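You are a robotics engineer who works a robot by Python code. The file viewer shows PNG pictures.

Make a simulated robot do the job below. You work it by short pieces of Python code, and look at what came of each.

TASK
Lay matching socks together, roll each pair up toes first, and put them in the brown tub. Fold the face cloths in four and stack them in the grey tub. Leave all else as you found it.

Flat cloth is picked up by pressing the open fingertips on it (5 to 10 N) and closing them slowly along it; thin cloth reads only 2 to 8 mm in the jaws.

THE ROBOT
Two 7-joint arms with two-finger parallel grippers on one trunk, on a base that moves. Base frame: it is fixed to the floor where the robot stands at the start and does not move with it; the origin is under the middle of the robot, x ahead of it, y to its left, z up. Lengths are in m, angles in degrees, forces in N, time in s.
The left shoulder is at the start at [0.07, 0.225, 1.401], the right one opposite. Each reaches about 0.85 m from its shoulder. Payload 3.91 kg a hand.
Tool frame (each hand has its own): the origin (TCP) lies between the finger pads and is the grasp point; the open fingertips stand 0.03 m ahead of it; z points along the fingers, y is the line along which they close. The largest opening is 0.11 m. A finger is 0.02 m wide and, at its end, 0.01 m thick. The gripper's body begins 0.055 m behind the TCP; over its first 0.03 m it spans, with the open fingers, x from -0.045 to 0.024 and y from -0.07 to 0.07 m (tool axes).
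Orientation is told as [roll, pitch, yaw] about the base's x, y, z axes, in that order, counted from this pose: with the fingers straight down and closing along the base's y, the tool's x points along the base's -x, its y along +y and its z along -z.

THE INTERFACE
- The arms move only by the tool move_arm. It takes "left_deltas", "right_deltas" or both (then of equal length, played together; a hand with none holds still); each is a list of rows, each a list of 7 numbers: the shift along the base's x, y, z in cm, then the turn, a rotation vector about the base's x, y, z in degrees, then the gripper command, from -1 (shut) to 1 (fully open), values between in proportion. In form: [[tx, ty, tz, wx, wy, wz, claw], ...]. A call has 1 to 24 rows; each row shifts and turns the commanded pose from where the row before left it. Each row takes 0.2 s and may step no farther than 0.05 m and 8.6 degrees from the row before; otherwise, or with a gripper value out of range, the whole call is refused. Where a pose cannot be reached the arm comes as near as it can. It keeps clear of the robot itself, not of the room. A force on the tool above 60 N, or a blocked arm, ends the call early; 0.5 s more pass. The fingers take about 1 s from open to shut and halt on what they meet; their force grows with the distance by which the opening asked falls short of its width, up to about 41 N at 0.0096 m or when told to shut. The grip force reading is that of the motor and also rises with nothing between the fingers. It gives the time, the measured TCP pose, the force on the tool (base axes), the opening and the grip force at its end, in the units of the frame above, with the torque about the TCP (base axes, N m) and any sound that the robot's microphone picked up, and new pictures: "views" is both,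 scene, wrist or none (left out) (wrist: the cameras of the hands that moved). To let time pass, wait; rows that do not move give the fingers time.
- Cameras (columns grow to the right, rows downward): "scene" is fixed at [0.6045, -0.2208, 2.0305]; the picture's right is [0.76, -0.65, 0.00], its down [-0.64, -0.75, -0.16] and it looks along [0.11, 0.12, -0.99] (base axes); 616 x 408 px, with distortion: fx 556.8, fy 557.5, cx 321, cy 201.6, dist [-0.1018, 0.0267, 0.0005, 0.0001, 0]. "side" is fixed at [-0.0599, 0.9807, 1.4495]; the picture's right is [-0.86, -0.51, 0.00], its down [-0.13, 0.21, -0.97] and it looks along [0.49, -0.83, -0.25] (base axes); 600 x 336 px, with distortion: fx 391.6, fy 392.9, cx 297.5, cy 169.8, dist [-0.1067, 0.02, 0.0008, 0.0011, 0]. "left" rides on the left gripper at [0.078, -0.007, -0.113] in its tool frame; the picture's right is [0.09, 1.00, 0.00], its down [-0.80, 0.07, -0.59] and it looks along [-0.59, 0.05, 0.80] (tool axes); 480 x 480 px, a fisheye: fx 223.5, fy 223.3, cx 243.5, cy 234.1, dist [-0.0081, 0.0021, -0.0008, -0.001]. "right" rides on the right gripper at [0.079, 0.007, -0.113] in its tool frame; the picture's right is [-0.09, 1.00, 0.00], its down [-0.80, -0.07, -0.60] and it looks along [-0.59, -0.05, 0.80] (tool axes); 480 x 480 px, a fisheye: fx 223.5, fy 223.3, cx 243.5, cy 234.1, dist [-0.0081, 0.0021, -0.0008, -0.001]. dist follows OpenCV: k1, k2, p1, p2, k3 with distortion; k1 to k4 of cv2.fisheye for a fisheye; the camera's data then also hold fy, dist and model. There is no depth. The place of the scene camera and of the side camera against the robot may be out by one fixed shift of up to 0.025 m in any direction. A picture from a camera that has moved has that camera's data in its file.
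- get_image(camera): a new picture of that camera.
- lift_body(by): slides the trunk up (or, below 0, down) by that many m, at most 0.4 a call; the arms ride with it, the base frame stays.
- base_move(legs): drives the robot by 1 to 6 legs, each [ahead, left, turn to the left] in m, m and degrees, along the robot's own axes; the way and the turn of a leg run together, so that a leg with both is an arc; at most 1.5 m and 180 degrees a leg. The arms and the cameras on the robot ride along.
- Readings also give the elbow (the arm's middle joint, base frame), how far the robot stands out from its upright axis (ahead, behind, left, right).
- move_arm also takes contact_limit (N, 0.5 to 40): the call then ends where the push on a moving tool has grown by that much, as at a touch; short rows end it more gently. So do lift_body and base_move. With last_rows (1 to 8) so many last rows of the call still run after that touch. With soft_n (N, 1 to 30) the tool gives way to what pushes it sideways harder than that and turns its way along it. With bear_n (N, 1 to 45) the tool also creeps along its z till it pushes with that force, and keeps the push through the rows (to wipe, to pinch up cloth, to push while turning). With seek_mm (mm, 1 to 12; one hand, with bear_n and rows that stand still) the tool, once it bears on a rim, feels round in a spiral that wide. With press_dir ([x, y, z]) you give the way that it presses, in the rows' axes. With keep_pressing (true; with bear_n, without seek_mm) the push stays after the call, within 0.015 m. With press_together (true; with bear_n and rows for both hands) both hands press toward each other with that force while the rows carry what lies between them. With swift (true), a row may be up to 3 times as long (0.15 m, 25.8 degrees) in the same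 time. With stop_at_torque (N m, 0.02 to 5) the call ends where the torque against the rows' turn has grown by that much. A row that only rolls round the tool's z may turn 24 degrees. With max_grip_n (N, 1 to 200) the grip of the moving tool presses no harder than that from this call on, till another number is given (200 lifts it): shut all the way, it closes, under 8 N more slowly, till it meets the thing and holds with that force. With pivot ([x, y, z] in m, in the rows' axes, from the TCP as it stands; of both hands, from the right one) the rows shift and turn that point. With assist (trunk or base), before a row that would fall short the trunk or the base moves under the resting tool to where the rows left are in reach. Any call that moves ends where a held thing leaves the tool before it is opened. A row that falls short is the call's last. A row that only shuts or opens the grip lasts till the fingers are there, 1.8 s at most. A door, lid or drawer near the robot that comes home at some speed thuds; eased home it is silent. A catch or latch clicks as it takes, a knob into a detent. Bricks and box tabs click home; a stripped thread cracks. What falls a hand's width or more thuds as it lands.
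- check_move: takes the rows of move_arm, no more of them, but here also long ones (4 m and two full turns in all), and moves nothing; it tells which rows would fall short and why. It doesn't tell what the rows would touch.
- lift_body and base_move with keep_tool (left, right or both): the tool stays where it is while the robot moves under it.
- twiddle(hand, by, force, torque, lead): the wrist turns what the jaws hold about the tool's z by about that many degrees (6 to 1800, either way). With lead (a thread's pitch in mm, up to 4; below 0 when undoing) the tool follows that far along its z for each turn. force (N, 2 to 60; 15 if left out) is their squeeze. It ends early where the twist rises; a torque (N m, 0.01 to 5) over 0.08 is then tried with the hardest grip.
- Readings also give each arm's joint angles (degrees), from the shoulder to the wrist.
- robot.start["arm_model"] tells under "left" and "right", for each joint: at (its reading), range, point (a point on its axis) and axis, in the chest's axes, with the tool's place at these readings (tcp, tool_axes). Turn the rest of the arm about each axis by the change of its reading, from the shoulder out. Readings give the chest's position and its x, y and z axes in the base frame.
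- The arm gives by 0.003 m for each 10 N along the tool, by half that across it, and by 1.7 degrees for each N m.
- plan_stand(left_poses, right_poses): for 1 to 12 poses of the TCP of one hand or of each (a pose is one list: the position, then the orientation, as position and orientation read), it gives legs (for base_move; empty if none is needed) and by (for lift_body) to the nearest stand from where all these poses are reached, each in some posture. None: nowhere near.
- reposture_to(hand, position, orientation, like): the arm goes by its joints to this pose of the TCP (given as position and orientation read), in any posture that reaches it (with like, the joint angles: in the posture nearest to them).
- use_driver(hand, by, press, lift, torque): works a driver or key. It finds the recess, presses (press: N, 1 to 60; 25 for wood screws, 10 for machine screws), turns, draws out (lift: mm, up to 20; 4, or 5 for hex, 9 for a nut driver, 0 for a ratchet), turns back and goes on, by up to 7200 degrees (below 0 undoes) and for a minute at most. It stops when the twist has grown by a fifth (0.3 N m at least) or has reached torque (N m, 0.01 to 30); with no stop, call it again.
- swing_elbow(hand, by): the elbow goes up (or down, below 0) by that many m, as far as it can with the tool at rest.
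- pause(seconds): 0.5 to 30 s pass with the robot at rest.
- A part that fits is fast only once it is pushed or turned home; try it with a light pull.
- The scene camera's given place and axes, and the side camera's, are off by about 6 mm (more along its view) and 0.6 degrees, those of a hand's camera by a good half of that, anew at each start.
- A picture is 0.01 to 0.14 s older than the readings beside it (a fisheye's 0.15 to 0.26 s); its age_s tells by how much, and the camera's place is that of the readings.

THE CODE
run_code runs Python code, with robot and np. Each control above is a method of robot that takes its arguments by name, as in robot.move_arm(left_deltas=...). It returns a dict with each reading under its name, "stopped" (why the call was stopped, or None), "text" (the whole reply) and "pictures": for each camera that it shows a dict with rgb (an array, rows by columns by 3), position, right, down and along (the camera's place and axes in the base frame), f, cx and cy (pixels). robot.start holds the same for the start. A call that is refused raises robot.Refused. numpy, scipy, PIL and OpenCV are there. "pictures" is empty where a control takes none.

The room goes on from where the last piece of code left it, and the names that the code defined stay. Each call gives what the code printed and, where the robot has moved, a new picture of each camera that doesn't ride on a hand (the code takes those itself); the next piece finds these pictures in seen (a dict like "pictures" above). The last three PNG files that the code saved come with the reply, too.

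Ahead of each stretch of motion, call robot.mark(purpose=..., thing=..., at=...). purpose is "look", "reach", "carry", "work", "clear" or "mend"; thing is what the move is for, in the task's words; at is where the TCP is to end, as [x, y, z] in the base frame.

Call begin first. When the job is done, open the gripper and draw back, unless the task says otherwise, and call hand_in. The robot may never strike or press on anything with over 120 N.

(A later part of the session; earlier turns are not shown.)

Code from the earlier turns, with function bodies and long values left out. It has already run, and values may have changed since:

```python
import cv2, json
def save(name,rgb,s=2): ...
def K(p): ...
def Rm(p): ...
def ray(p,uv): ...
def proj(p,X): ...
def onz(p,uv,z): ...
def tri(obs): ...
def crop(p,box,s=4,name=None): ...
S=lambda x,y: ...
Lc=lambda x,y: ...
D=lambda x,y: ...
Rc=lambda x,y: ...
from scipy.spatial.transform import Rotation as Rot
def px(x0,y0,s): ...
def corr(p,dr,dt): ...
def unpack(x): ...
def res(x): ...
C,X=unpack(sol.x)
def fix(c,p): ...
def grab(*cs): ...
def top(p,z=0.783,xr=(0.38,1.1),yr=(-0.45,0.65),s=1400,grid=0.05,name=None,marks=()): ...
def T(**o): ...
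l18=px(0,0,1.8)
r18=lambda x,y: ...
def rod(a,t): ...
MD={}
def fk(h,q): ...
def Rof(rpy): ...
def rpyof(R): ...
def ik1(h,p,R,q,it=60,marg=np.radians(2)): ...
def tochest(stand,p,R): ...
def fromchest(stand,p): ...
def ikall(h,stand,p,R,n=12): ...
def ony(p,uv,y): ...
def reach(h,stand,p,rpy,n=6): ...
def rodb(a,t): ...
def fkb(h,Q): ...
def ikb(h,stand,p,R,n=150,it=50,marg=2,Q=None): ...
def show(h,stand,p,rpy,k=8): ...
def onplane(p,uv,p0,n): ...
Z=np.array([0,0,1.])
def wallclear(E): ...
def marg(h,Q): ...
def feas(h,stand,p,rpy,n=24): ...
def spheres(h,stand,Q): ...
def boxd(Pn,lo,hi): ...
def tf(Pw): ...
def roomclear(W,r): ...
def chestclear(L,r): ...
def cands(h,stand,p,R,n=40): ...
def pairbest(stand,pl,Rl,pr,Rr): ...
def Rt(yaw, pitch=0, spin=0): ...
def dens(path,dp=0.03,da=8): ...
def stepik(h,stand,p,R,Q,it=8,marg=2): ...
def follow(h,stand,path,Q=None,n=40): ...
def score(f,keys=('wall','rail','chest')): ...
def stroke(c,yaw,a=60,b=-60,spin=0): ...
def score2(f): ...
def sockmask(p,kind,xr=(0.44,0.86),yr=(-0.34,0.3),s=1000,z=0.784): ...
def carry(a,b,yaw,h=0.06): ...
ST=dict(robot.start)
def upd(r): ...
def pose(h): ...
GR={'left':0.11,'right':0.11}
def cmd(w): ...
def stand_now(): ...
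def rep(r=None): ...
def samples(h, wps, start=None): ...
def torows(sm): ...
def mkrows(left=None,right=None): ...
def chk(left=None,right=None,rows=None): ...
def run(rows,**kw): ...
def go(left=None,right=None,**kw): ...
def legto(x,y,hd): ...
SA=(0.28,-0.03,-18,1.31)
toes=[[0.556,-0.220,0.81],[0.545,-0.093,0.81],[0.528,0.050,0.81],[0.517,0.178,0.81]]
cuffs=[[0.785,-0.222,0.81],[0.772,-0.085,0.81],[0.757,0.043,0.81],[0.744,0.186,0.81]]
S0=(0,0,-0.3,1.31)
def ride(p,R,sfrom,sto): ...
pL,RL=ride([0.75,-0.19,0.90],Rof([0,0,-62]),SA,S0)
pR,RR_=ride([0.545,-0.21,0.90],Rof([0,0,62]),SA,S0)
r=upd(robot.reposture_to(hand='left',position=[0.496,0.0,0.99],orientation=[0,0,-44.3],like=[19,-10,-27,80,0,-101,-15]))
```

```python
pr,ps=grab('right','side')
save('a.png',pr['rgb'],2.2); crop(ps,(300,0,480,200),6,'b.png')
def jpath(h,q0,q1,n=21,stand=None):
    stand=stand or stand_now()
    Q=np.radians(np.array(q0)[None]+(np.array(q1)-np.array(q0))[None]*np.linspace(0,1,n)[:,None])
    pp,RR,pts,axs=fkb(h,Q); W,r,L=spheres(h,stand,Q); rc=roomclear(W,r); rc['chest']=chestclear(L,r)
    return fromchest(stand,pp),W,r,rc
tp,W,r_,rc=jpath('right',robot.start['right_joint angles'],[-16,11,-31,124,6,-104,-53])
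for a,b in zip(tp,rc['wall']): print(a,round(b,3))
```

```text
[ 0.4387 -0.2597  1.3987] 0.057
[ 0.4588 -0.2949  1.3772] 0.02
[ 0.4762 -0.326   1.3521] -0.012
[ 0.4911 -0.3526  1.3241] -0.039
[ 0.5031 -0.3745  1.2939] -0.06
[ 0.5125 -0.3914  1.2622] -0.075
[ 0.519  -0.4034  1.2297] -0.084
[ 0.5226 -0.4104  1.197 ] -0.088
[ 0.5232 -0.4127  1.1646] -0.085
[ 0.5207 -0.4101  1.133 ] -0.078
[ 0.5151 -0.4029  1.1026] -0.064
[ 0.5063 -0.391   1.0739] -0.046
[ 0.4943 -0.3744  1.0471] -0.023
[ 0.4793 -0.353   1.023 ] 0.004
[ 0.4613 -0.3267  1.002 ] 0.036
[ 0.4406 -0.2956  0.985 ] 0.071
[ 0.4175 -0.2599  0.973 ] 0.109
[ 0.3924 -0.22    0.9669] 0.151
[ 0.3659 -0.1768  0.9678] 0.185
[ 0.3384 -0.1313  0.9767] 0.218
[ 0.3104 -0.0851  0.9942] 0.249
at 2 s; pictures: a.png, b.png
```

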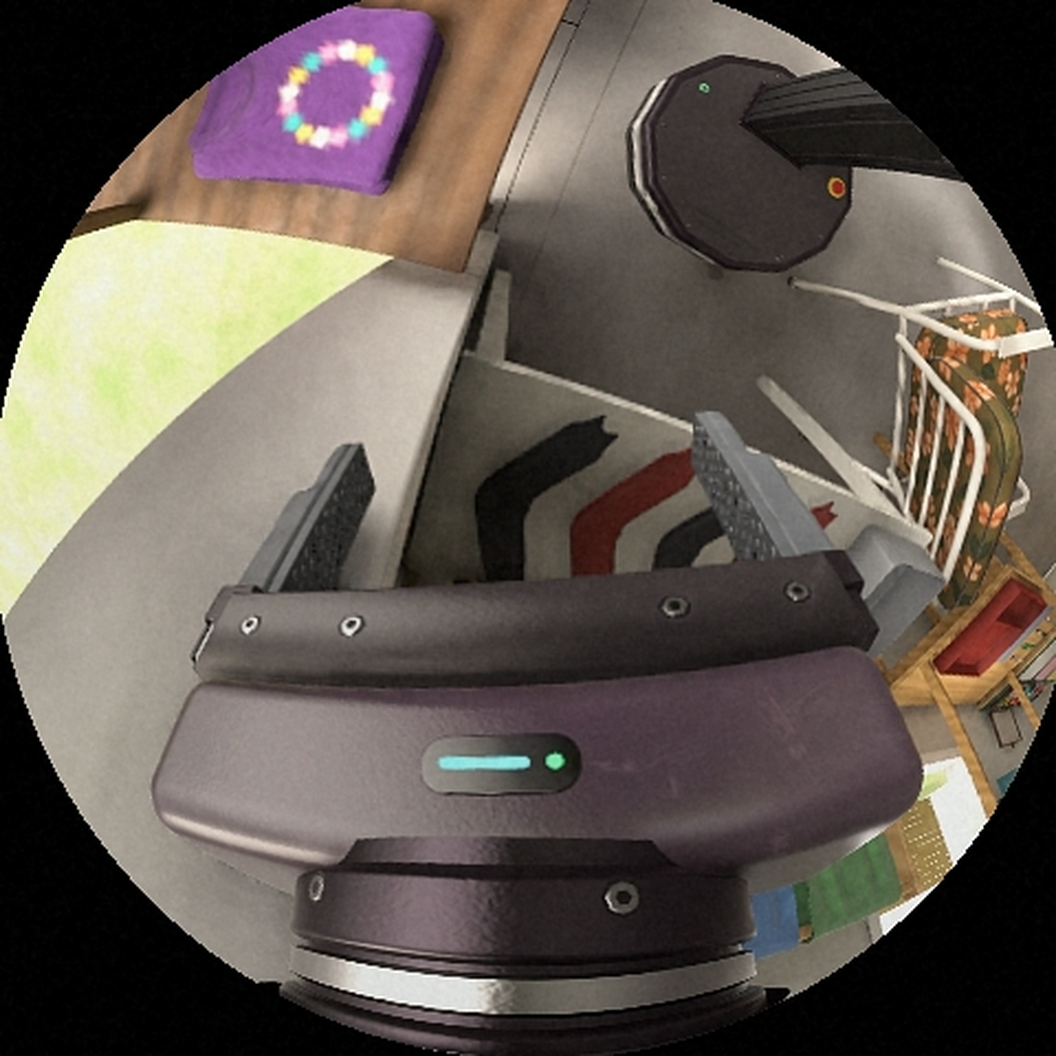

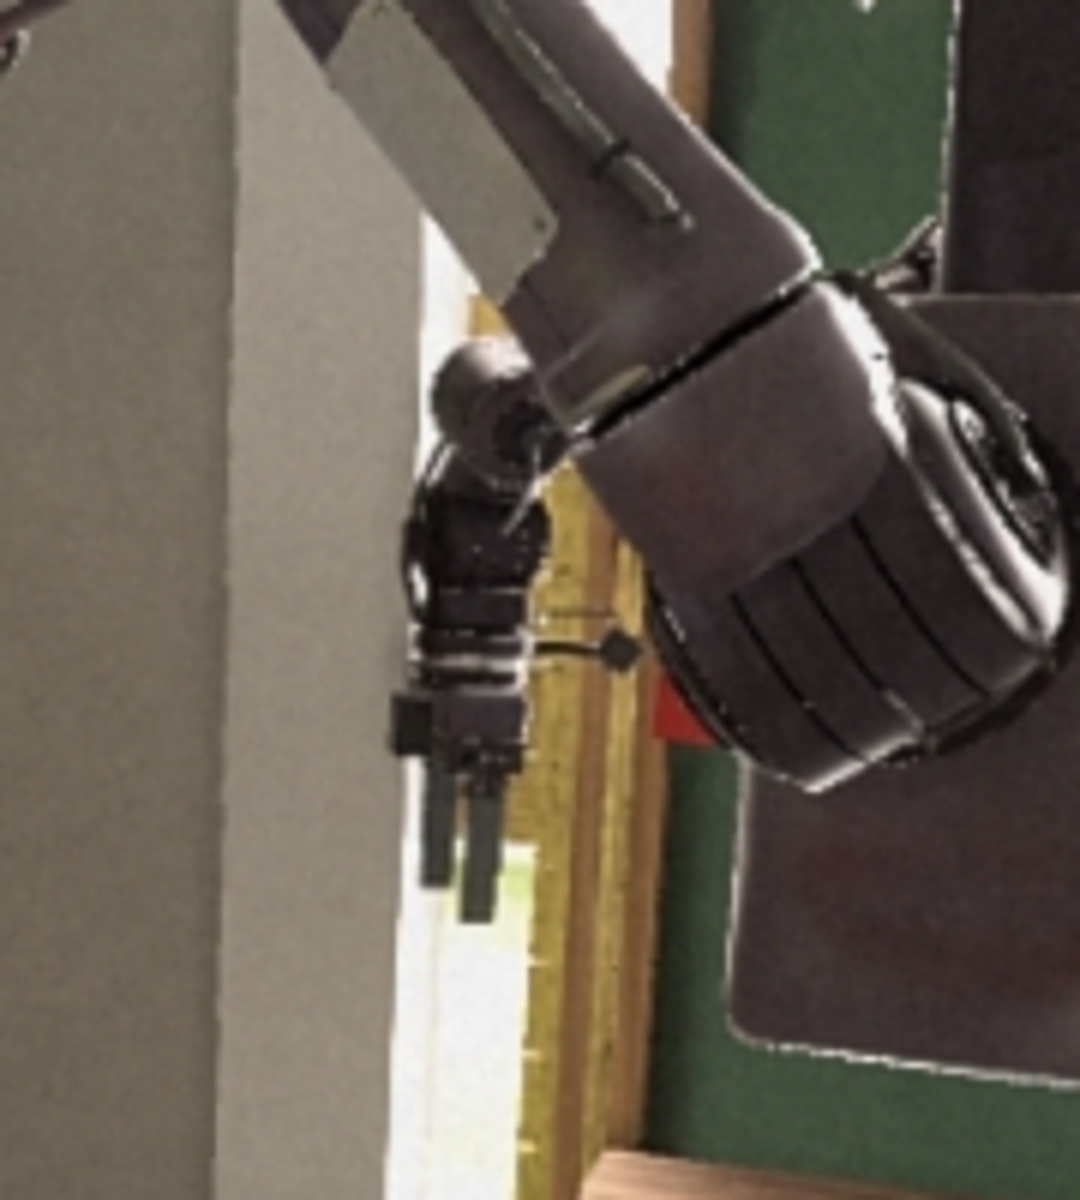

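```python
def qnow(h): return np.radians([ST[h+'_joint angles']])
def pred(h,wps,stand=None,verbose=True):
    sm=samples(h,wps); f=follow(h,stand or stand_now(),[(s[0],s[1]) for s in sm],Q=qnow(h))
    if verbose: print('pred',h,'err %.4f'%f['err'][0],np.degrees(f['Q'][-1][0]).round(),'el',f['W'][-1,0,2].round(2),{k:float(round(v[0],3)) for k,v in f['rc'].items()})
    return f
w=[([0.34,-0.30,1.17],Rof([0,0,38]),0.10,4),([0.27,-0.17,1.02],Rof([0,0,70]),0.04,8)]
f=pred('right',w); print(np.degrees(f['Q'][::2,0]).round()); print(f['W'][::2,0,2])
chk(right=w)
```

```text
pred right err 0.0150 [-64. 145.  29. 138. -40. -14. 105.] el [ 0.31 -0.39  1.5 ] {'wall': -0.024, 'rail': 0.377, 'postL': 0.791, 'back': 0.652, 'grey': 0.511, 'brown': 0.53, 'chest': 0.101}
[[-20. 115.  16. 118. -72.  20.  98.]
 [-20. 115.  17. 127. -71.  17. 103.]
 [-22. 117.  20. 135. -69.  14. 109.]
 [-33. 122.  23. 139. -61.   7. 110.]
 [-45. 130.  27. 140. -54.  -0. 110.]
 [-57. 139.  31. 140. -48.  -8. 110.]
 [-64. 145.  29. 138. -40. -14. 105.]]
[[ 0.1348 -0.4955  1.5187]
 [ 0.1344 -0.4959  1.5181]
 [ 0.1431 -0.4907  1.5249]
 [ 0.1774 -0.4764  1.5301]
 [ 0.2252 -0.4512  1.5288]
 [ 0.2776 -0.4151  1.5131]
 [ 0.3059 -0.3895  1.4967]]
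check: right hand would fall short: row 12 (row 12: joint 1, 2 at its end (1 is at the shoulder); short by 0.01 m and 1.0 degrees; another posture of the arm reaches the last pose; with assist the robot looks for a place from which the rows are in reach)
at 2 s; pictures: scene, side
```

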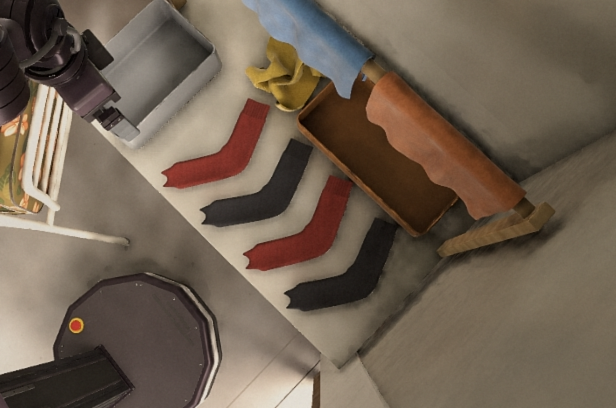

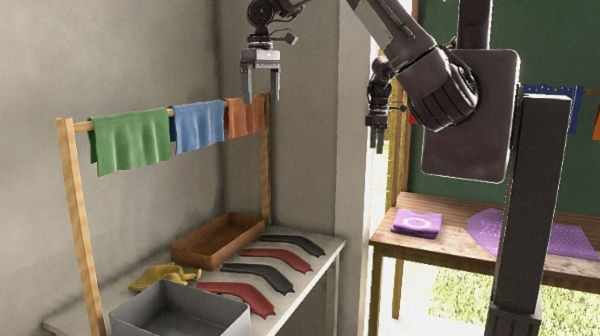

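```python
def swivel(h,stand,q,down=True,steps=400):
    q=q.copy(); p,R,_,_=fk(h,q); lim=MD[h]['lim']; out=[]; prev=None
    for k in range(steps):
        pp,RR,pts,axs=fk(h,q); J=np.vstack([np.cross(axs,pp-pts).T,0.2*axs.T])
        nv=np.linalg.svd(J)[2][-1]
        if prev is None:
            dz=sum(nv[i]*np.cross(axs[i],pts[3]-pts[i])[2] for i in range(3)); nv=nv*(-np.sign(dz) if down else np.sign(dz))
        elif nv@prev<0: nv=-nv
        prev=nv; e=np.r_[p-pp,0.2*Rot.from_matrix(R@RR.T).as_rotvec()]
        out.append(np.r_[np.degrees(q),fromchest(stand,pts[3])])
        q=q+0.03*nv+np.linalg.pinv(J)@e
        if (q<lim[:,0]+0.02).any() or (q>lim[:,1]-0.02).any(): break
    return np.array(out)
for tgt in([0.27,-0.36,0.93],[0.25,-0.32,0.88],[0.30,-0.30,0.86]):
    w=[([0.33,-0.35,1.17],Rof([0,0,36]),0.10,3),(tgt,Rof([0,0,60]),0.05,9)]
    f=pred('right',w); print(np.degrees(f['Q'][::3,0]).round())
    o=swivel('right',stand_now(),f['Q'][-1,0]); print(o[np.linspace(0,len(o)-1,7).astype(int)].round(2))
```

```text
pred right err 0.0000 [-16.  79. -24. 117. -57. -26.  50.] el [ 0.07 -0.52  1.34] {'wall': -0.024, 'rail': 0.377, 'postL': 0.887, 'back': 0.652, 'grey': 0.635, 'brown': 0.514, 'chest': 0.208}
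[[-20. 115.  16. 118. -72.  20.  98.]
 [ -5. 104.   6. 132. -81.  11.  98.]
 [ -5.  97. -10. 131. -74.  -4.  86.]
 [-12.  90. -18. 126. -65. -17.  70.]
 [-16.  79. -24. 117. -57. -26.  50.]]
[[-16.35  79.34 -23.82 116.66 -56.98 -26.32  49.58   0.07  -0.52   1.34]
 [-21.99  76.5  -16.34 116.38 -59.43 -27.69  48.09   0.06  -0.52   1.32]
 [-26.3   72.28  -9.36 115.95 -62.89 -29.73  46.     0.05  -0.51   1.31]
 [-28.8   66.79  -3.37 115.38 -67.25 -32.5   43.43   0.03  -0.5    1.29]
 [-29.72  60.58   1.59 114.71 -72.09 -35.78  40.69   0.02  -0.49   1.26]
 [-29.57  54.12   5.86 113.97 -77.12 -39.42  38.01   0.    -0.47   1.24]
 [-28.72  47.61   9.73 113.17 -82.23 -43.32  35.51  -0.01  -0.45   1.22]]
pred right err 0.0523 [-64. 114.  -4. 122. -16. -17.  63.] el [ 0.19 -0.5   1.44] {'wall': -0.024, 'rail': 0.377, 'postL': 0.887, 'back': 0.652, 'grey': 0.606, 'brown': 0.519, 'chest': 0.198}
[[-20. 115.  16. 118. -72.  20.  98.]
 [ -5. 104.   6. 132. -81.  11.  98.]
 [ -9. 100.   0. 133. -77.   2.  94.]
 [-20.  98.   1. 132. -70.  -7.  89.]
 [-40. 102.   7. 130. -59. -13.  83.]
 [-58. 108.  12. 127. -45. -17.  79.]
 [-64. 120.   3. 124. -26. -17.  76.]
 [-64. 114.  -4. 122. -16. -17.  63.]]
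[[-64.   114.46  -4.09 121.72 -15.89 -17.47  62.54   0.19  -0.5    1.44]
 [-63.56 112.16  -3.18 121.66 -17.82 -17.75  61.23   0.18  -0.5    1.43]
 [-63.01 108.71  -1.74 121.55 -20.7  -18.24  59.28   0.17  -0.51   1.43]
 [-62.64 105.28  -0.14 121.43 -23.54 -18.79  57.36   0.15  -0.52   1.42]
 [-62.58 101.91   1.73 121.3  -26.32 -19.41  55.47   0.14  -0.52   1.41]
 [-63.11  98.72   4.08 121.16 -28.94 -20.06  53.69   0.12  -0.52   1.4 ]
 [-64.69  96.05   7.18 121.03 -31.12 -20.65  52.21   0.11  -0.52   1.4 ]]
pred right err 0.0919 [-64. 145.  -3. 121. -10.  -8.  89.] el [ 0.3  -0.4   1.49] {'wall': -0.024, 'rail': 0.377, 'postL': 0.887, 'back': 0.652, 'grey': 0.584, 'brown': 0.483, 'chest': 0.175}
[[-20. 115.  16. 118. -72.  20.  98.]
 [ -5. 104.   6. 132. -81.  11.  98.]
 [-17. 105.   6. 132. -72.   3.  96.]
 [-34. 108.  10. 130. -61.  -4.  92.]
 [-51. 114.  14. 127. -49.  -9.  89.]
 [-64. 126.  13. 122. -34. -11.  89.]
 [-64. 145.  -3. 121.  -9.  -8.  92.]
 [-64. 145.  -3. 121. -10.  -8.  89.]]
[[-64.   145.    -2.62 121.19 -10.48  -7.7   88.64   0.3   -0.4    1.49]
 [-63.89 142.85  -1.39 121.14 -12.54  -7.88  87.47   0.3   -0.41   1.49]
 [-63.85 139.63   0.51 121.06 -15.61  -8.21  85.72   0.29  -0.42   1.48]
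 [-63.9  137.49   1.82 120.99 -17.64  -8.48  84.57   0.28  -0.43   1.48]
 [-64.1  134.31   3.87 120.88 -20.66  -8.93  82.85   0.27  -0.44   1.48]
 [-64.33 132.21   5.3  120.8  -22.64  -9.27  81.73   0.26  -0.45   1.47]
 [-64.83 129.12   7.56 120.66 -25.57  -9.83  80.07   0.25  -0.46   1.47]]
at 2 s; pictures: none, as the robot has not moved
```

```python
for tgt,pit in(([0.29,-0.35,0.96],25),([0.30,-0.33,0.97],35),([0.27,-0.36,0.93],20)):
    w=[([0.33,-0.355,1.16],Rof([0,0,36]),0.10,3),(tgt,Rt(15,pit,40),0.05,9)]
    f=pred('right',w); print(np.degrees(f['Q'][::4,0]).round(), 'wall along',[float(round((wallclear(W_)-f['r']).min(),3)) for W_ in f['W'][:6,0]])
    o=swivel('right',stand_now(),f['Q'][-1,0]); i=o[:,9].argmin(); print(o[np.linspace(0,i,5).astype(int)].round(2))
    q=np.radians(o[i,:7])[None]
    f2=follow('right',stand_now(),[(np.array(tgt),Rt(15,pit,40)),(np.array([0.307,-0.10,0.97]),Rof([0,0,79.7]))],Q=q); print(f2['err'],np.degrees(f2['Q'][-1]).round(),f2['rc']['chest'])
chk(right=[([0.33,-0.355,1.16],Rof([0,0,36]),0.10,3),([0.29,-0.35,0.96],Rt(15,25,40),0.05,9)])
```

```text
pred right err 0.0000 [ -1.  99. -63. 127.  -1. -22.  41.] el [ 0.08 -0.52  1.43] {'wall': -0.024, 'rail': 0.377, 'postL': 0.887, 'back': 0.652, 'grey': 0.637, 'brown': 0.542, 'chest': 0.207}
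[[-20. 115.  16. 118. -72.  20.  98.]
 [  8. 100. -13. 133. -78.   2.  94.]
 [  9. 108. -45. 136. -39. -16.  74.]
 [ -1.  99. -63. 127.  -1. -22.  41.]] wall along [-0.024, -0.003, 0.018, 0.04, 0.048, 0.055]
[[  -0.79   99.09  -63.39  126.74   -1.12  -22.23   41.09    0.08   -0.52    1.43]
 [  21.92   98.1   -84.1   126.73   -3.9   -22.29   39.18    0.07   -0.53    1.42]
 [  44.59   98.37 -104.93  126.71   -6.46  -22.4    37.42    0.05   -0.53    1.42]
 [  67.37  100.14 -125.41  126.66   -9.65  -22.61   35.23    0.03   -0.52    1.4 ]
 [  91.53  105.8  -145.12  126.52  -15.74  -23.25   31.06    0.     -0.52    1.38]]
[0.] [[  87.   27. -124.  119.  -59.  -19.   98.]] [0.1211]
pred right err 0.0000 [  0.  97. -72. 128.  17. -22.  31.] el [ 0.08 -0.53  1.42] {'wall': -0.024, 'rail': 0.377, 'postL': 0.887, 'back': 0.652, 'grey': 0.622, 'brown': 0.538, 'chest': 0.195}
[[-20. 115.  16. 118. -72.  20.  98.]
 [ 10. 101. -16. 134. -76.   2.  94.]
 [ 12. 110. -51. 138. -30. -19.  71.]
 [  0.  97. -72. 128.  17. -22.  31.]] wall along [-0.024, -0.003, 0.018, 0.04, 0.049, 0.057]
[[   0.24   97.19  -71.58  127.91   16.76  -22.     31.29    0.08   -0.53    1.42]
 [  20.28   96.76  -90.27  127.96   14.77  -21.76   30.03    0.07   -0.53    1.42]
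 [  40.31   97.14 -108.96  128.     12.79  -21.54   28.77    0.06   -0.53    1.41]
 [  60.44   98.59 -127.39  128.05   10.27  -21.32   27.17    0.04   -0.53    1.41]
 [  81.99  102.8  -145.77  128.1     5.59  -21.03   24.21    0.02   -0.52    1.39]]
[0.] [[  84.   29. -121.  118.  -62.  -20.   96.]] [0.1152]
pred right err 0.0000 [ -4.  96. -61. 123.  -5. -22.  41.] el [ 0.08 -0.53  1.41] {'wall': -0.024, 'rail': 0.377, 'postL': 0.887, 'back': 0.652, 'grey': 0.644, 'brown': 0.545, 'chest': 0.208}
[[-20. 115.  16. 118. -72.  20.  98.]
 [  8. 100. -14. 133. -77.   2.  93.]
 [  6. 106. -45. 134. -40. -16.  73.]
 [ -4.  96. -61. 123.  -5. -22.  41.]] wall along [-0.024, -0.003, 0.018, 0.04, 0.049, 0.058]
[[  -4.44   95.55  -61.01  122.64   -5.42  -22.35   41.2     0.08   -0.53    1.41]
 [  17.99   94.87  -82.2   122.62   -7.05  -22.45   39.93    0.07   -0.53    1.41]
 [  40.37   94.98 -103.48  122.6    -8.51  -22.55   38.79    0.07   -0.53    1.4 ]
 [  62.85   95.97 -124.59  122.57  -10.3   -22.71   37.4     0.05   -0.53    1.4 ]
 [  85.59   99.   -144.89  122.49  -13.49  -23.08   34.92    0.04   -0.52    1.39]]
[0.] [[  85.   28. -122.  118.  -61.  -19.   97.]] [0.1227]
check: every row is in reach
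at 2 s; pictures: scene, side
```

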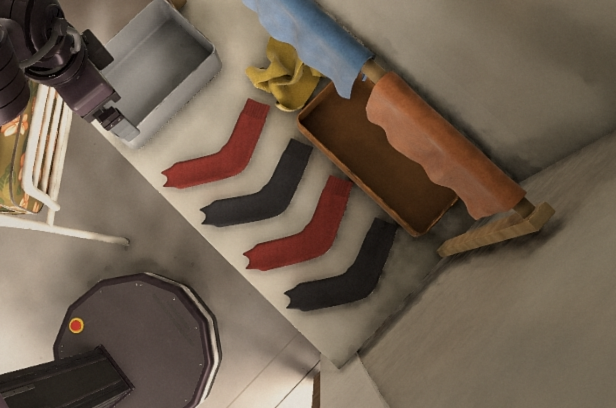

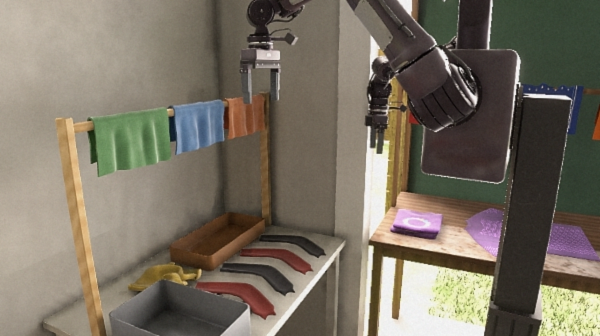

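```python
w=[([0.33,-0.36,1.16],Rof([0,0,36]),0.10,3),([0.26,-0.37,0.98],Rof([0,0,52]),0.07,6),([0.25,-0.32,0.85],Rof([0,0,65]),0.04,5)]
f=pred('right',w); print(np.degrees(f['Q'][::2,0]).round())
o=swivel('right',stand_now(),f['Q'][-1,0]); i=o[:,9].argmin(); print(o[np.linspace(0,i,8).astype(int)].round(2))
chk(right=w)
qd=np.radians(o[i,:7])[None]
for SA in [(0.33,-0.03,-25,1.40),(0.31,-0.04,-24,1.40),(0.33,0.0,-25,1.40),(0.30,-0.04,-22,1.37)]:
    S0=(0,0,0,SA[3]); print(SA)
    for h,L,yaw,pre in(('right',toes,62,[0.55,-0.21,0.88]),('left',cuffs,-62,[0.76,-0.2,0.88])):
        p1,R1=ride(pre,Rof([0,0,yaw]),SA,S0)
        if h=='right': f1=follow(h,stand_now(),[(np.array(w[-1][0]),w[-1][1]),(p1,R1)],Q=qd)
        else: f1=follow(h,stand_now(),[pose('left'),(p1,R1)],Q=qnow('left'))
        f2=follow(h,SA,[(np.array(pre),Rof([0,0,yaw]))]+carry(L[0],L[2],yaw,0.05)+carry(L[1],L[1],yaw,0.05),Q=f1['Q'][-1])
        print('  ',h,p1.round(3),'e %.3f %.3f'%(f1['err'][0],f2['err'][0]),np.degrees(f2['Q'][0,0]).round(),np.degrees(f2['Q'][len(f2['Q'])//2,0]).round(),{k:float(round(v[0],2)) for k,v in f2['rc'].items() if k in('wall','rail','chest')})
```

```text
pred right err 0.0000 [ -7.  67. -43. 108. -47. -35.  36.] el [ 0.07 -0.5   1.27] {'wall': -0.024, 'rail': 0.377, 'postL': 0.887, 'back': 0.652, 'grey': 0.598, 'brown': 0.509, 'chest': 0.212}
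[[-20. 115.  16. 118. -72.  20.  98.]
 [-10. 107.   8. 127. -77.  13.  97.]
 [  2. 100.  -5. 131. -81.   5.  94.]
 [  6. 101. -17. 132. -75.   1.  90.]
 [  5. 102. -23. 132. -69.  -3.  86.]
 [  2. 101. -28. 131. -63.  -8.  81.]
 [ -1.  99. -32. 129. -58. -12.  75.]
 [ -4.  97. -35. 127. -54. -16.  69.]
 [ -7.  89. -37. 123. -52. -23.  61.]
 [ -7.  77. -39. 116. -51. -30.  49.]
 [ -7.  67. -43. 108. -47. -35.  36.]]
[[ -6.64  67.25 -42.97 107.51 -46.8  -35.35  36.16   0.07  -0.5    1.27]
 [-17.43  61.68 -28.08 107.05 -50.6  -38.7   30.78   0.05  -0.49   1.25]
 [-25.4   53.04 -14.44 106.44 -55.15 -43.56  23.44   0.01  -0.46   1.23]
 [-29.85  41.9   -2.83 105.8  -59.58 -49.86  14.21  -0.02  -0.43   1.2 ]
 [-31.56  28.7    7.7  105.32 -62.71 -57.56   2.37  -0.05  -0.37   1.17]
 [-31.52  16.83  15.86 105.38 -62.34 -64.55 -10.54  -0.06  -0.32   1.15]
 [-31.07   6.65  21.95 106.15 -57.18 -70.22 -25.43  -0.06  -0.27   1.14]
 [-30.91  -1.48  25.4  107.54 -46.51 -74.05 -42.38  -0.07  -0.23   1.13]]
check: every row is in reach
(0.33, -0.03, -25, 1.4)
   right [ 0.275 -0.07   0.88 ] e 0.000 0.000 [-18.  13. -29. 108. -26. -86. -29.] [  2.  -4. -79.  72.  -6. -77.  -2.] {'wall': 0.07, 'rail': 0.25, 'chest': 0.01}
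   left [0.462 0.028 0.88 ] e 0.000 0.000 [  86.   -5. -144.   71.  -37.   11.  137.] [  76.   33. -145.   90.  -28.  -11.  109.] {'wall': 0.07, 'rail': -0.06, 'chest': 0.07}
(0.31, -0.04, -24, 1.4)
   right [ 0.288 -0.058  0.88 ] e 0.000 0.000 [-15.  11. -31. 106. -26. -87. -28.] [  3.  -7. -77.  68.  -6. -76.  -3.] {'wall': 0.07, 'rail': 0.25, 'chest': -0.0}
   left [0.476 0.037 0.88 ] e 0.000 0.000 [  86.   -4. -145.   69.  -37.   13.  134.] [  77.   33. -145.   87.  -28.   -8.  106.] {'wall': 0.07, 'rail': -0.04, 'chest': 0.07}
(0.33, 0.0, -25, 1.4)
   right [ 0.288 -0.097  0.88 ] e 0.000 0.000 [-20.  11. -22. 108. -30. -85. -32.] [  1.   1. -76.  77.  -8. -77.  -3.] {'wall': 0.07, 'rail': 0.25, 'chest': 0.03}
   left [0.474 0.    0.88 ] e 0.000 0.000 [  84.   -9. -144.   64.  -38.   15.  137.] [  77.   28. -144.   88.  -29.  -10.  113.] {'wall': 0.07, 'rail': -0.06, 'chest': 0.04}
(0.3, -0.04, -22, 1.37)
   right [ 0.295 -0.064  0.88 ] e 0.000 0.000 [-17.   8. -26. 110. -27. -92. -29.] [  3.  -6. -74.  74. -11. -81.   1.] {'wall': 0.07, 'rail': 0.25, 'chest': 0.0}
   left [0.486 0.024 0.88 ] e 0.000 0.000 [  89.   -5. -143.   70.  -39.   15.  133.] [  82.   33. -145.   90.  -31.   -6.  107.] {'wall': 0.07, 'rail': -0.03, 'chest': 0.07}
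at 2 s; pictures: scene, side
```

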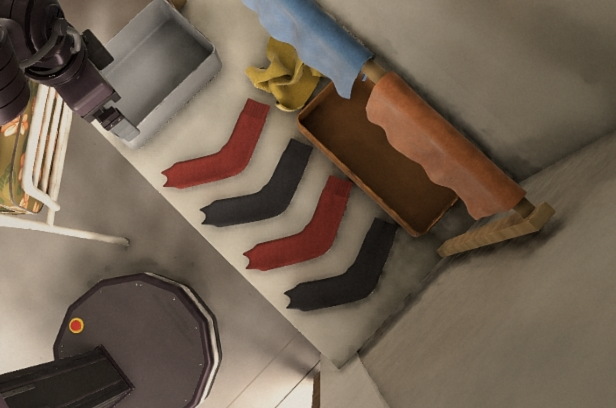

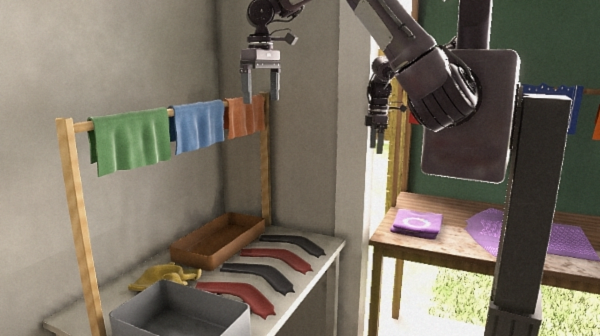

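```python
robot.mark(purpose='mend',thing='right hand away from the wall end',at=[0.25,-0.32,0.85])
r=go(right=w)
```

```text
text: ["right joints allow a turn about the tool's z of: [240.0, -210.0]", 'stops so far: 1, the hardest at 101 N']
  left [0.5387, 0.1339, 1.3952] [0.1, 0.1, 0.0] F [-0.7, -1.4, 2.1] w 0.1102 g 0.0 q [145.0, 9.0, -137.1, 74.6, -77.5, 60.2, 138.5] el [0.253, 0.259, 1.637]
  right [0.2498, -0.3172, 0.8526] [0.5, 0.6, 65.2] F [0.3, -0.1, 0.2] w 0.0398 g 0.1 q [-14.8, 62.4, -30.4, 107.8, -52.2, -39.1, 33.1] el [0.049, -0.486, 1.254]
  t 6.2 stand (-0.0015, 0.0039, 0.0, 1.4008)
at 6 s; pictures: scene, side
```

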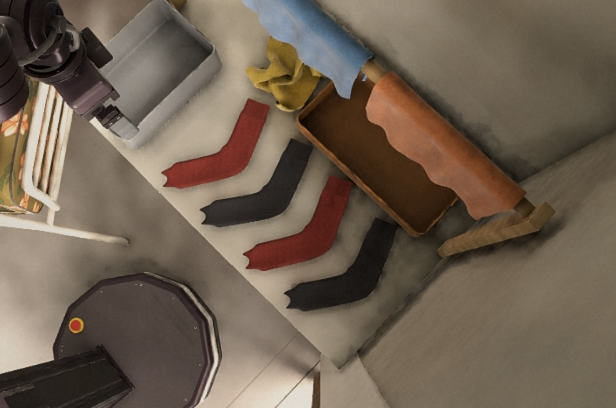

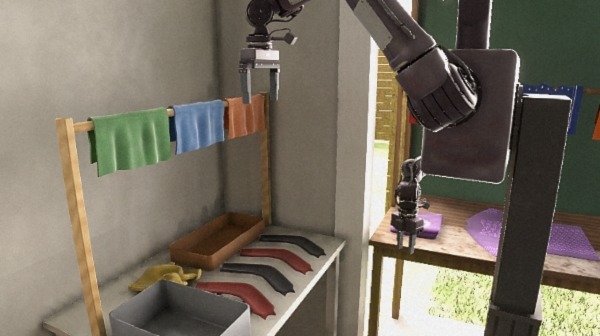

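```python
robot.mark(purpose='reach',thing='black sock toe (elbow tucked in to pass the wall)',at=[0.556,-0.22,0.81])
r=upd(robot.swing_elbow(hand='right',by=-0.11)); rep(r)
for tgt,yaw in(([0.46,0.03,0.87],-37),([0.42,0.10,0.86],-37),([0.37,0.15,0.86],-37)):
    wl=[(tgt,Rof([0,0,yaw]),0.04,14)]
    f=pred('left',wl)
    o=swivel('left',stand_now(),f['Q'][-1,0]); i=o[:,9].argmin(); print(o[np.linspace(0,i,6).astype(int)].round(2))
```

```text
text: ['stops so far: 1, the hardest at 101 N']
  left [0.5387, 0.1343, 1.3952] [0.1, 0.1, 0.0] F [-0.8, -2.1, 2.0] w 0.1102 g 0.0 q [144.9, 9.0, -137.1, 74.5, -77.4, 60.1, 138.5] el [0.254, 0.258, 1.637]
  right [0.2506, -0.3169, 0.8534] [0.3, 0.5, 65.2] F [0.0, 0.0, -0.4] w 0.0398 g 0.0 q [-30.7, 15.9, 16.2, 106.0, -64.2, -66.2, -9.8] el [-0.06, -0.313, 1.145]
  t 8.2 stand (-0.0015, 0.0039, 0.0, 1.4013)
pred left err 0.0000 [  84.   -6. -145.   69.  -36.   11.  136.] el [0.36 0.19 1.35] {'wall': 0.347, 'rail': 0.203, 'postL': 0.376, 'back': 0.466, 'grey': 0.207, 'brown': 0.279, 'chest': 0.09}
[[  83.84   -5.58 -144.69   69.06  -36.49   11.06  136.27    0.36    0.19    1.35]
 [  68.03    6.44 -112.14   63.04  -58.75   -8.76  111.44    0.34    0.25    1.28]
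 [  48.42    9.48  -75.06   58.36  -70.55  -36.99   89.79    0.3     0.26    1.21]
 [  30.23    4.13  -40.85   59.13  -68.83  -66.09   65.44    0.23    0.24    1.15]
 [  16.22   -2.04  -25.01   68.25  -40.54  -82.2    27.88    0.17    0.21    1.12]
 [  10.61   -5.49  -26.56   72.66    0.34  -84.82  -10.26    0.14    0.19    1.11]]
pred left err 0.0000 [  85.    7. -145.   83.  -34.    1.  132.] el [0.37 0.25 1.36] {'wall': 0.421, 'rail': 0.208, 'postL': 0.373, 'back': 0.466, 'grey': 0.137, 'brown': 0.312, 'chest': 0.09}
[[  84.92    6.67 -144.99   82.97  -34.34    0.98  132.33    0.37    0.25    1.36]
 [  64.72   22.08 -109.18   78.54  -57.27  -17.22  108.42    0.32    0.33    1.27]
 [  39.75   23.8   -69.5    74.73  -70.86  -41.28   88.14    0.26    0.33    1.19]
 [  18.     13.05  -32.33   74.15  -72.71  -68.63   63.08    0.18    0.29    1.13]
 [   4.44    3.68  -17.17   81.5   -43.64  -82.97   23.3     0.11    0.24    1.1 ]
 [  -0.65    0.18  -20.29   85.43    0.17  -84.99  -16.87    0.09    0.22    1.1 ]]
pred left err 0.0000 [  85.   18. -145.   95.  -34.   -9.  128.] el [0.36 0.31 1.36] {'wall': 0.43, 'rail': 0.212, 'postL': 0.372, 'back': 0.466, 'grey': 0.105, 'brown': 0.366, 'chest': 0.09}
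[[  84.98   17.79 -145.     95.    -33.89   -8.74  127.94    0.36    0.31    1.36]
 [  66.37   32.89 -115.11   92.36  -52.38  -20.96  109.82    0.31    0.38    1.29]
 [  42.74   37.12  -81.73   89.83  -65.26  -35.66   94.83    0.24    0.39    1.22]
 [  19.28   30.34  -47.24   87.61  -74.63  -53.91   78.78    0.17    0.37    1.15]
 [   2.63   15.41  -19.     87.77  -74.02  -73.92   55.34    0.1     0.3     1.11]
 [  -7.36    6.49   -9.73   93.33  -46.71  -82.99   20.01    0.05    0.26    1.1 ]]
at 8 s; pictures: scene, side
```

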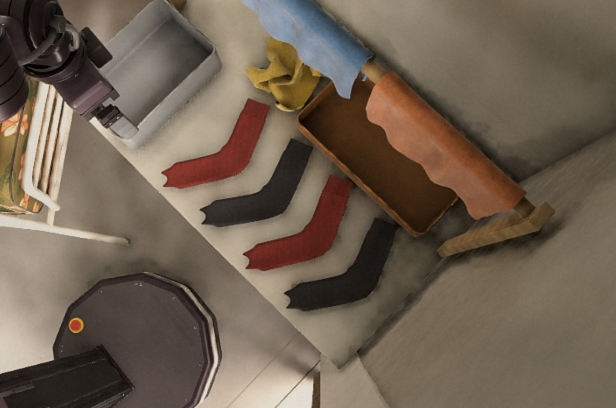

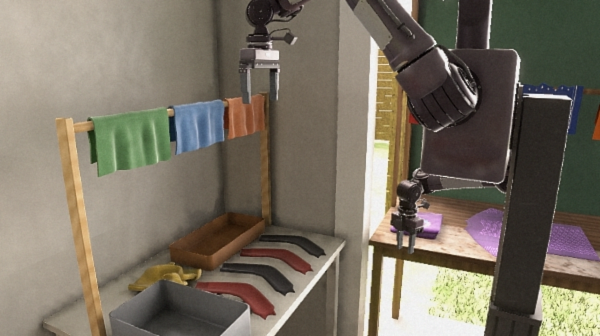

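```python
def armgap(fl,fr,i=0,j=0):
    n=min(len(fl['W']),len(fr['W'])); a=fl['W'][np.linspace(0,len(fl['W'])-1,n).astype(int),i]; b=fr['W'][np.linspace(0,len(fr['W'])-1,n).astype(int),j]
    d=np.linalg.norm(a[:,:,None]-b[:,None],axis=-1)-fl['r'][:,None]-fr['r'][None]; return d.min((1,2))
for SA in [(0.32,-0.02,-25,1.40),(0.33,-0.03,-22,1.40),(0.33,0.0,-28,1.40)]:
    S0=stand_now(); print(SA); F={}
    for h,L,yaw,pre in(('right',toes,62,[0.55,-0.215,0.87]),('left',cuffs,-62,[0.77,-0.21,0.87])):
        p1,R1=ride(pre,Rof([0,0,yaw]),SA,S0)
        f1=follow(h,S0,[pose(h),(p1,R1)],Q=qnow(h)); q=f1['Q'][-1]
        if h=='left':
            o=swivel('left',S0,q[0]); i=np.abs(o[:o[:,9].argmin()+1,9]-1.16).argmin(); q=np.radians(o[i,:7])[None]
        f2=follow(h,SA,[(np.array(pre),Rof([0,0,yaw]))]+carry(L[0],L[2],yaw,0.05)+carry(L[1],L[1],yaw,0.05),Q=q); F[h]=f2
        print('  ',h,p1.round(3),'e %.3f %.3f'%(f1['err'][0],f2['err'][0]),np.degrees(f2['Q'][0,0]).round(),np.degrees(f2['Q'][len(f2['Q'])//2,0]).round(),{k:float(round(v[0],2)) for k,v in f2['rc'].items() if k in('wall','rail','chest','grey')})
    print('   gap',armgap(F['left'],F['right']).min())
```

```text
(0.32, -0.02, -25, 1.4)
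   right [ 0.289 -0.076  0.871] e 0.000 0.000 [-13.  12. -25. 103. -50. -84. -10.] [  6.  -4. -78.  71. -23. -75.  14.] {'wall': 0.06, 'rail': 0.25, 'grey': 0.18, 'chest': 0.01}
   left [0.487 0.022 0.871] e 0.000 0.000 [ 33.   1. -39.  52. -63. -67.  57.] [  5.  34. -30.  82. -60. -52.  49.] {'wall': 0.07, 'rail': 0.04, 'grey': 0.18, 'chest': 0.04}
   gap 0.0698997422984636
(0.33, -0.03, -22, 1.4)
   right [ 0.272 -0.085  0.871] e 0.000 0.000 [-17.  14. -25. 106. -48. -82.  -8.] [  6.  -3. -79.  73. -21. -76.  15.] {'wall': 0.05, 'rail': 0.25, 'grey': 0.18, 'chest': 0.01}
   left [0.474 0.002 0.871] e 0.000 0.000 [ 33.  -1. -42.  52. -64. -66.  59.] [  7.  34. -34.  82. -60. -52.  50.] {'wall': 0.07, 'rail': 0.04, 'grey': 0.18, 'chest': 0.04}
   gap 0.0698997422984633
(0.33, 0.0, -28, 1.4)
   right [ 0.294 -0.083  0.871] e 0.000 0.000 [-13.  12. -23. 102. -53. -83. -12.] [  6.  -1. -79.  75. -25. -75.  13.] {'wall': 0.06, 'rail': 0.25, 'grey': 0.18, 'chest': 0.02}
   left [0.486 0.025 0.871] e 0.000 0.000 [ 33.   1. -39.  52. -64. -66.  62.] [  4.  35. -31.  85. -59. -52.  54.] {'wall': 0.07, 'rail': 0.04, 'grey': 0.18, 'chest': 0.04}
   gap 0.06989974229846327
at 8 s; pictures: none, as the robot has not moved
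```

```python
SA=(0.325,-0.015,-26,1.40); S0=stand_now()
pl_,Rl_=ride([0.755,-0.205,0.875],Rof([0,0,-62]),SA,S0); pr_,Rr_=ride([0.54,-0.215,0.875],Rof([0,0,62]),SA,S0)
wl=[(pl_,Rl_,0.04,16)]; wr=[(pr_,Rr_,0.04,16)]
fl=pred('left',wl); fr=pred('right',wr); print(armgap(fl,fr).min())
c=chk(wl,wr)
assert 'every row' in c['text']
robot.mark(purpose='reach',thing='right-hand black sock, cuff and toe',at=[0.785,-0.222,0.81])
r=go(wl,wr)
assert not r['stopped']
r=upd(robot.swing_elbow(hand='left',by=float(1.145-ST['left_elbow'][2]))); rep(r)
```

```text
pred left err 0.0000 [  84.   -7. -144.   67.  -37.   13.  137.] el [0.36 0.18 1.36] {'wall': 0.338, 'rail': 0.202, 'postL': 0.376, 'back': 0.466, 'grey': 0.217, 'brown': 0.274, 'chest': 0.09}
pred right err 0.0000 [-15.  12. -24. 105. -52. -84. -10.] el [ 0.01 -0.28  1.11] {'wall': 0.126, 'rail': 0.492, 'postL': 0.694, 'back': 0.72, 'grey': 0.36, 'brown': 0.458, 'chest': 0.073}
0.06456726036319616
check: every row is in reach
  text: ["left joints allow a turn about the tool's z of: [310.0, -200.0]", "right joints allow a turn about the tool's z of: [290.0, -270.0]", 'stops so far: 1, the hardest at 101 N']
  left [0.467, 0.0236, 0.8771] [-0.2, -0.1, -35.8] F [-0.5, -1.0, 1.2] w 0.0401 g 0.0 q [77.6, 2.2, -127.6, 67.2, -50.0, 2.0, 124.1] el [0.361, 0.221, 1.325]
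  right [0.279, -0.0812, 0.8755] [0.1, -0.2, 88.3] F [0.6, -0.2, -0.1] w 0.0398 g 0.0 q [-15.2, 13.0, -25.2, 105.6, -51.9, -83.8, -8.7] el [0.01, -0.284, 1.113]
  t 12.5 stand (-0.0015, 0.0039, 0.0, 1.4012)
  text: ['stops so far: 1, the hardest at 101 N']
  left [0.4661, 0.0229, 0.8775] [-0.3, 0.0, -35.9] F [0.2, -1.7, 0.8] w 0.0401 g 0.0 q [29.2, 2.7, -36.7, 60.0, -69.9, -69.5, 65.0] el [0.23, 0.227, 1.147]
  right [0.2786, -0.0812, 0.8757] [0.1, -0.2, 88.3] F [0.9, 0.4, -0.5] w 0.0398 g 0.1 q [-15.2, 12.9, -25.2, 105.5, -52.0, -83.8, -8.7] el [0.011, -0.284, 1.113]
  t 14.9 stand (-0.0015, 0.0039, 0.0, 1.4013)
at 15 s; pictures: scene, side
```

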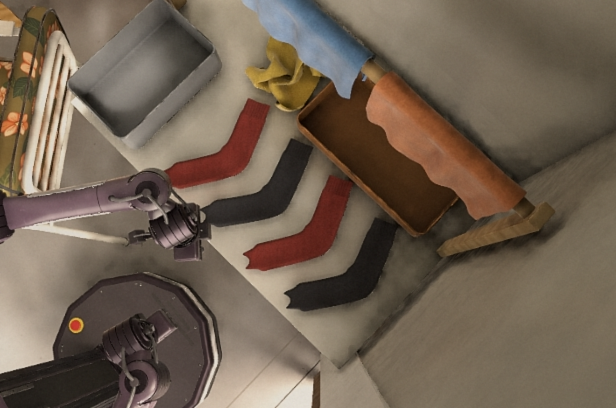

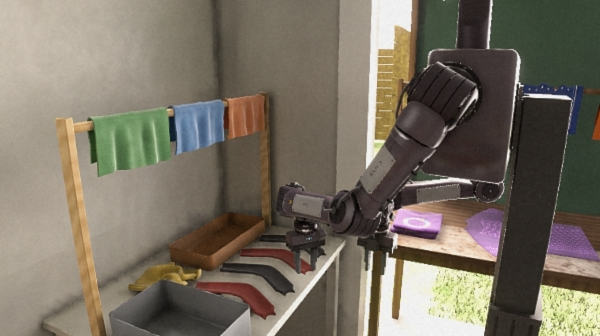

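```python
def sweep(leg,dz=0):
    x,y,hd,z=stand_now(); out={}; n=20; base=[]
    for k in range(n):
        th=np.radians(hd+leg[2]*(k+.5)/n); x+=(leg[0]*np.cos(th)-leg[1]*np.sin(th))/n; y+=(leg[0]*np.sin(th)+leg[1]*np.cos(th))/n
        s=(x,y,hd+leg[2]*(k+1)/n,z+dz); base.append([np.hypot(x-0.155,y-0.377),np.hypot(x-0.44,y+0.40),np.hypot(x-0.55,y+0.34),np.hypot(x-0.46,y-0.45)])
        for h in('left','right'):
            W,r,L=spheres(h,s,qnow(h))
            for kk,v in roomclear(W,r).items(): out[h[0]+kk]=min(out.get(h[0]+kk,9),float(round(v[0],3)))
    print('end',np.round(s,3),out,'base centre to chair foot, wall end, legs',np.min(base,0).round(2))
leg=legto(*SA[:3]); print(leg); sweep(leg)
plc,prc=grab('left','right'); save('lr.png',np.hstack([plc['rgb'],prc['rgb']]),1.8)
```

```text
[0.3251661729141005, 0.055505944848210594, -26.0]
end [  0.325  -0.015 -26.      1.401] {'lwall': 0.101, 'lrail': 0.045, 'lpostL': 0.371, 'lback': 0.243, 'lgrey': 0.222, 'lbrown': 0.064, 'rwall': 0.072, 'rrail': 0.26, 'rpostL': 0.67, 'rback': 0.478, 'rgrey': 0.356, 'rbrown': 0.229} base centre to chair foot, wall end, legs [0.36 0.4  0.4  0.48]
at 15 s; pictures: lr.png
```

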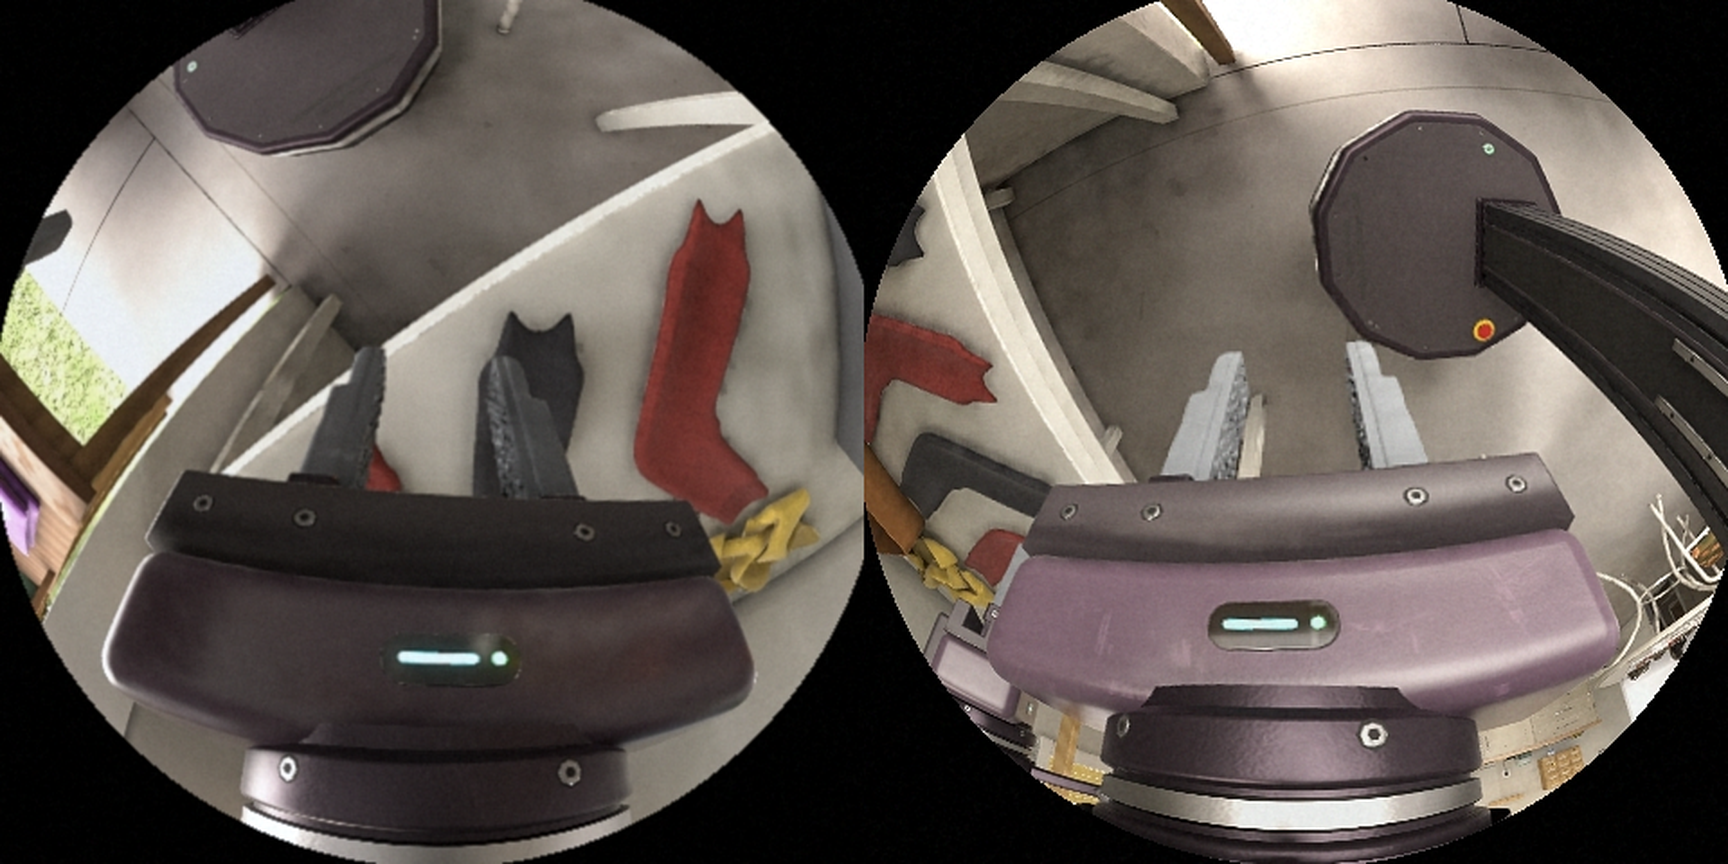

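```python
ft=np.vstack([onz(prc,[r18(1175,112),r18(1000,200),r18(1112,438),r18(1205,85)],0),onz(plc,[l18(603,122),l18(333,302)],0)]); print(ft, np.hypot(ft[:,0]-0.325,ft[:,1]+0.015))
assert np.hypot(ft[:,0]-0.325,ft[:,1]+0.015).min()>0.34
robot.mark(purpose='reach',thing='right-hand black sock',at=[0.755,-0.205,0.875])
r=upd(robot.base_move(legs=[leg])); rep(r)
plc,prc=grab('left','right'); save('lr.png',np.hstack([plc['rgb'],prc['rgb']]),1.8)
```

```text
[[ 0.5358 -0.3508  0.    ]
 [ 1.0966 -0.2989  0.    ]
 [ 1.0072  0.5613  0.    ]
 [ 0.4557 -0.4018 -0.    ]
 [ 0.4634  0.4753  0.    ]
 [ 0.5486 -0.3488 -0.    ]] [0.3965 0.8222 0.8931 0.4083 0.5094 0.4018]
  text: ['stops so far: 1, the hardest at 101 N']
  left [0.7563, -0.2039, 0.8773] [-0.2, -0.1, -62.0] F [-0.7, -1.6, 0.8] w 0.0401 g 0.1 q [29.2, 2.9, -36.9, 60.3, -69.9, -69.4, 65.2] el [0.634, 0.084, 1.147]
  right [0.5419, -0.2148, 0.875] [0.1, -0.2, 62.1] F [0.1, 0.8, 0.0] w 0.0398 g 0.2 q [-15.1, 13.0, -25.3, 105.5, -51.9, -83.7, -8.7] el [0.212, -0.279, 1.113]
  t 18.1 stand (0.328, -0.0193, -26.3, 1.4012)
at 18 s; pictures: scene, side, lr.png
```

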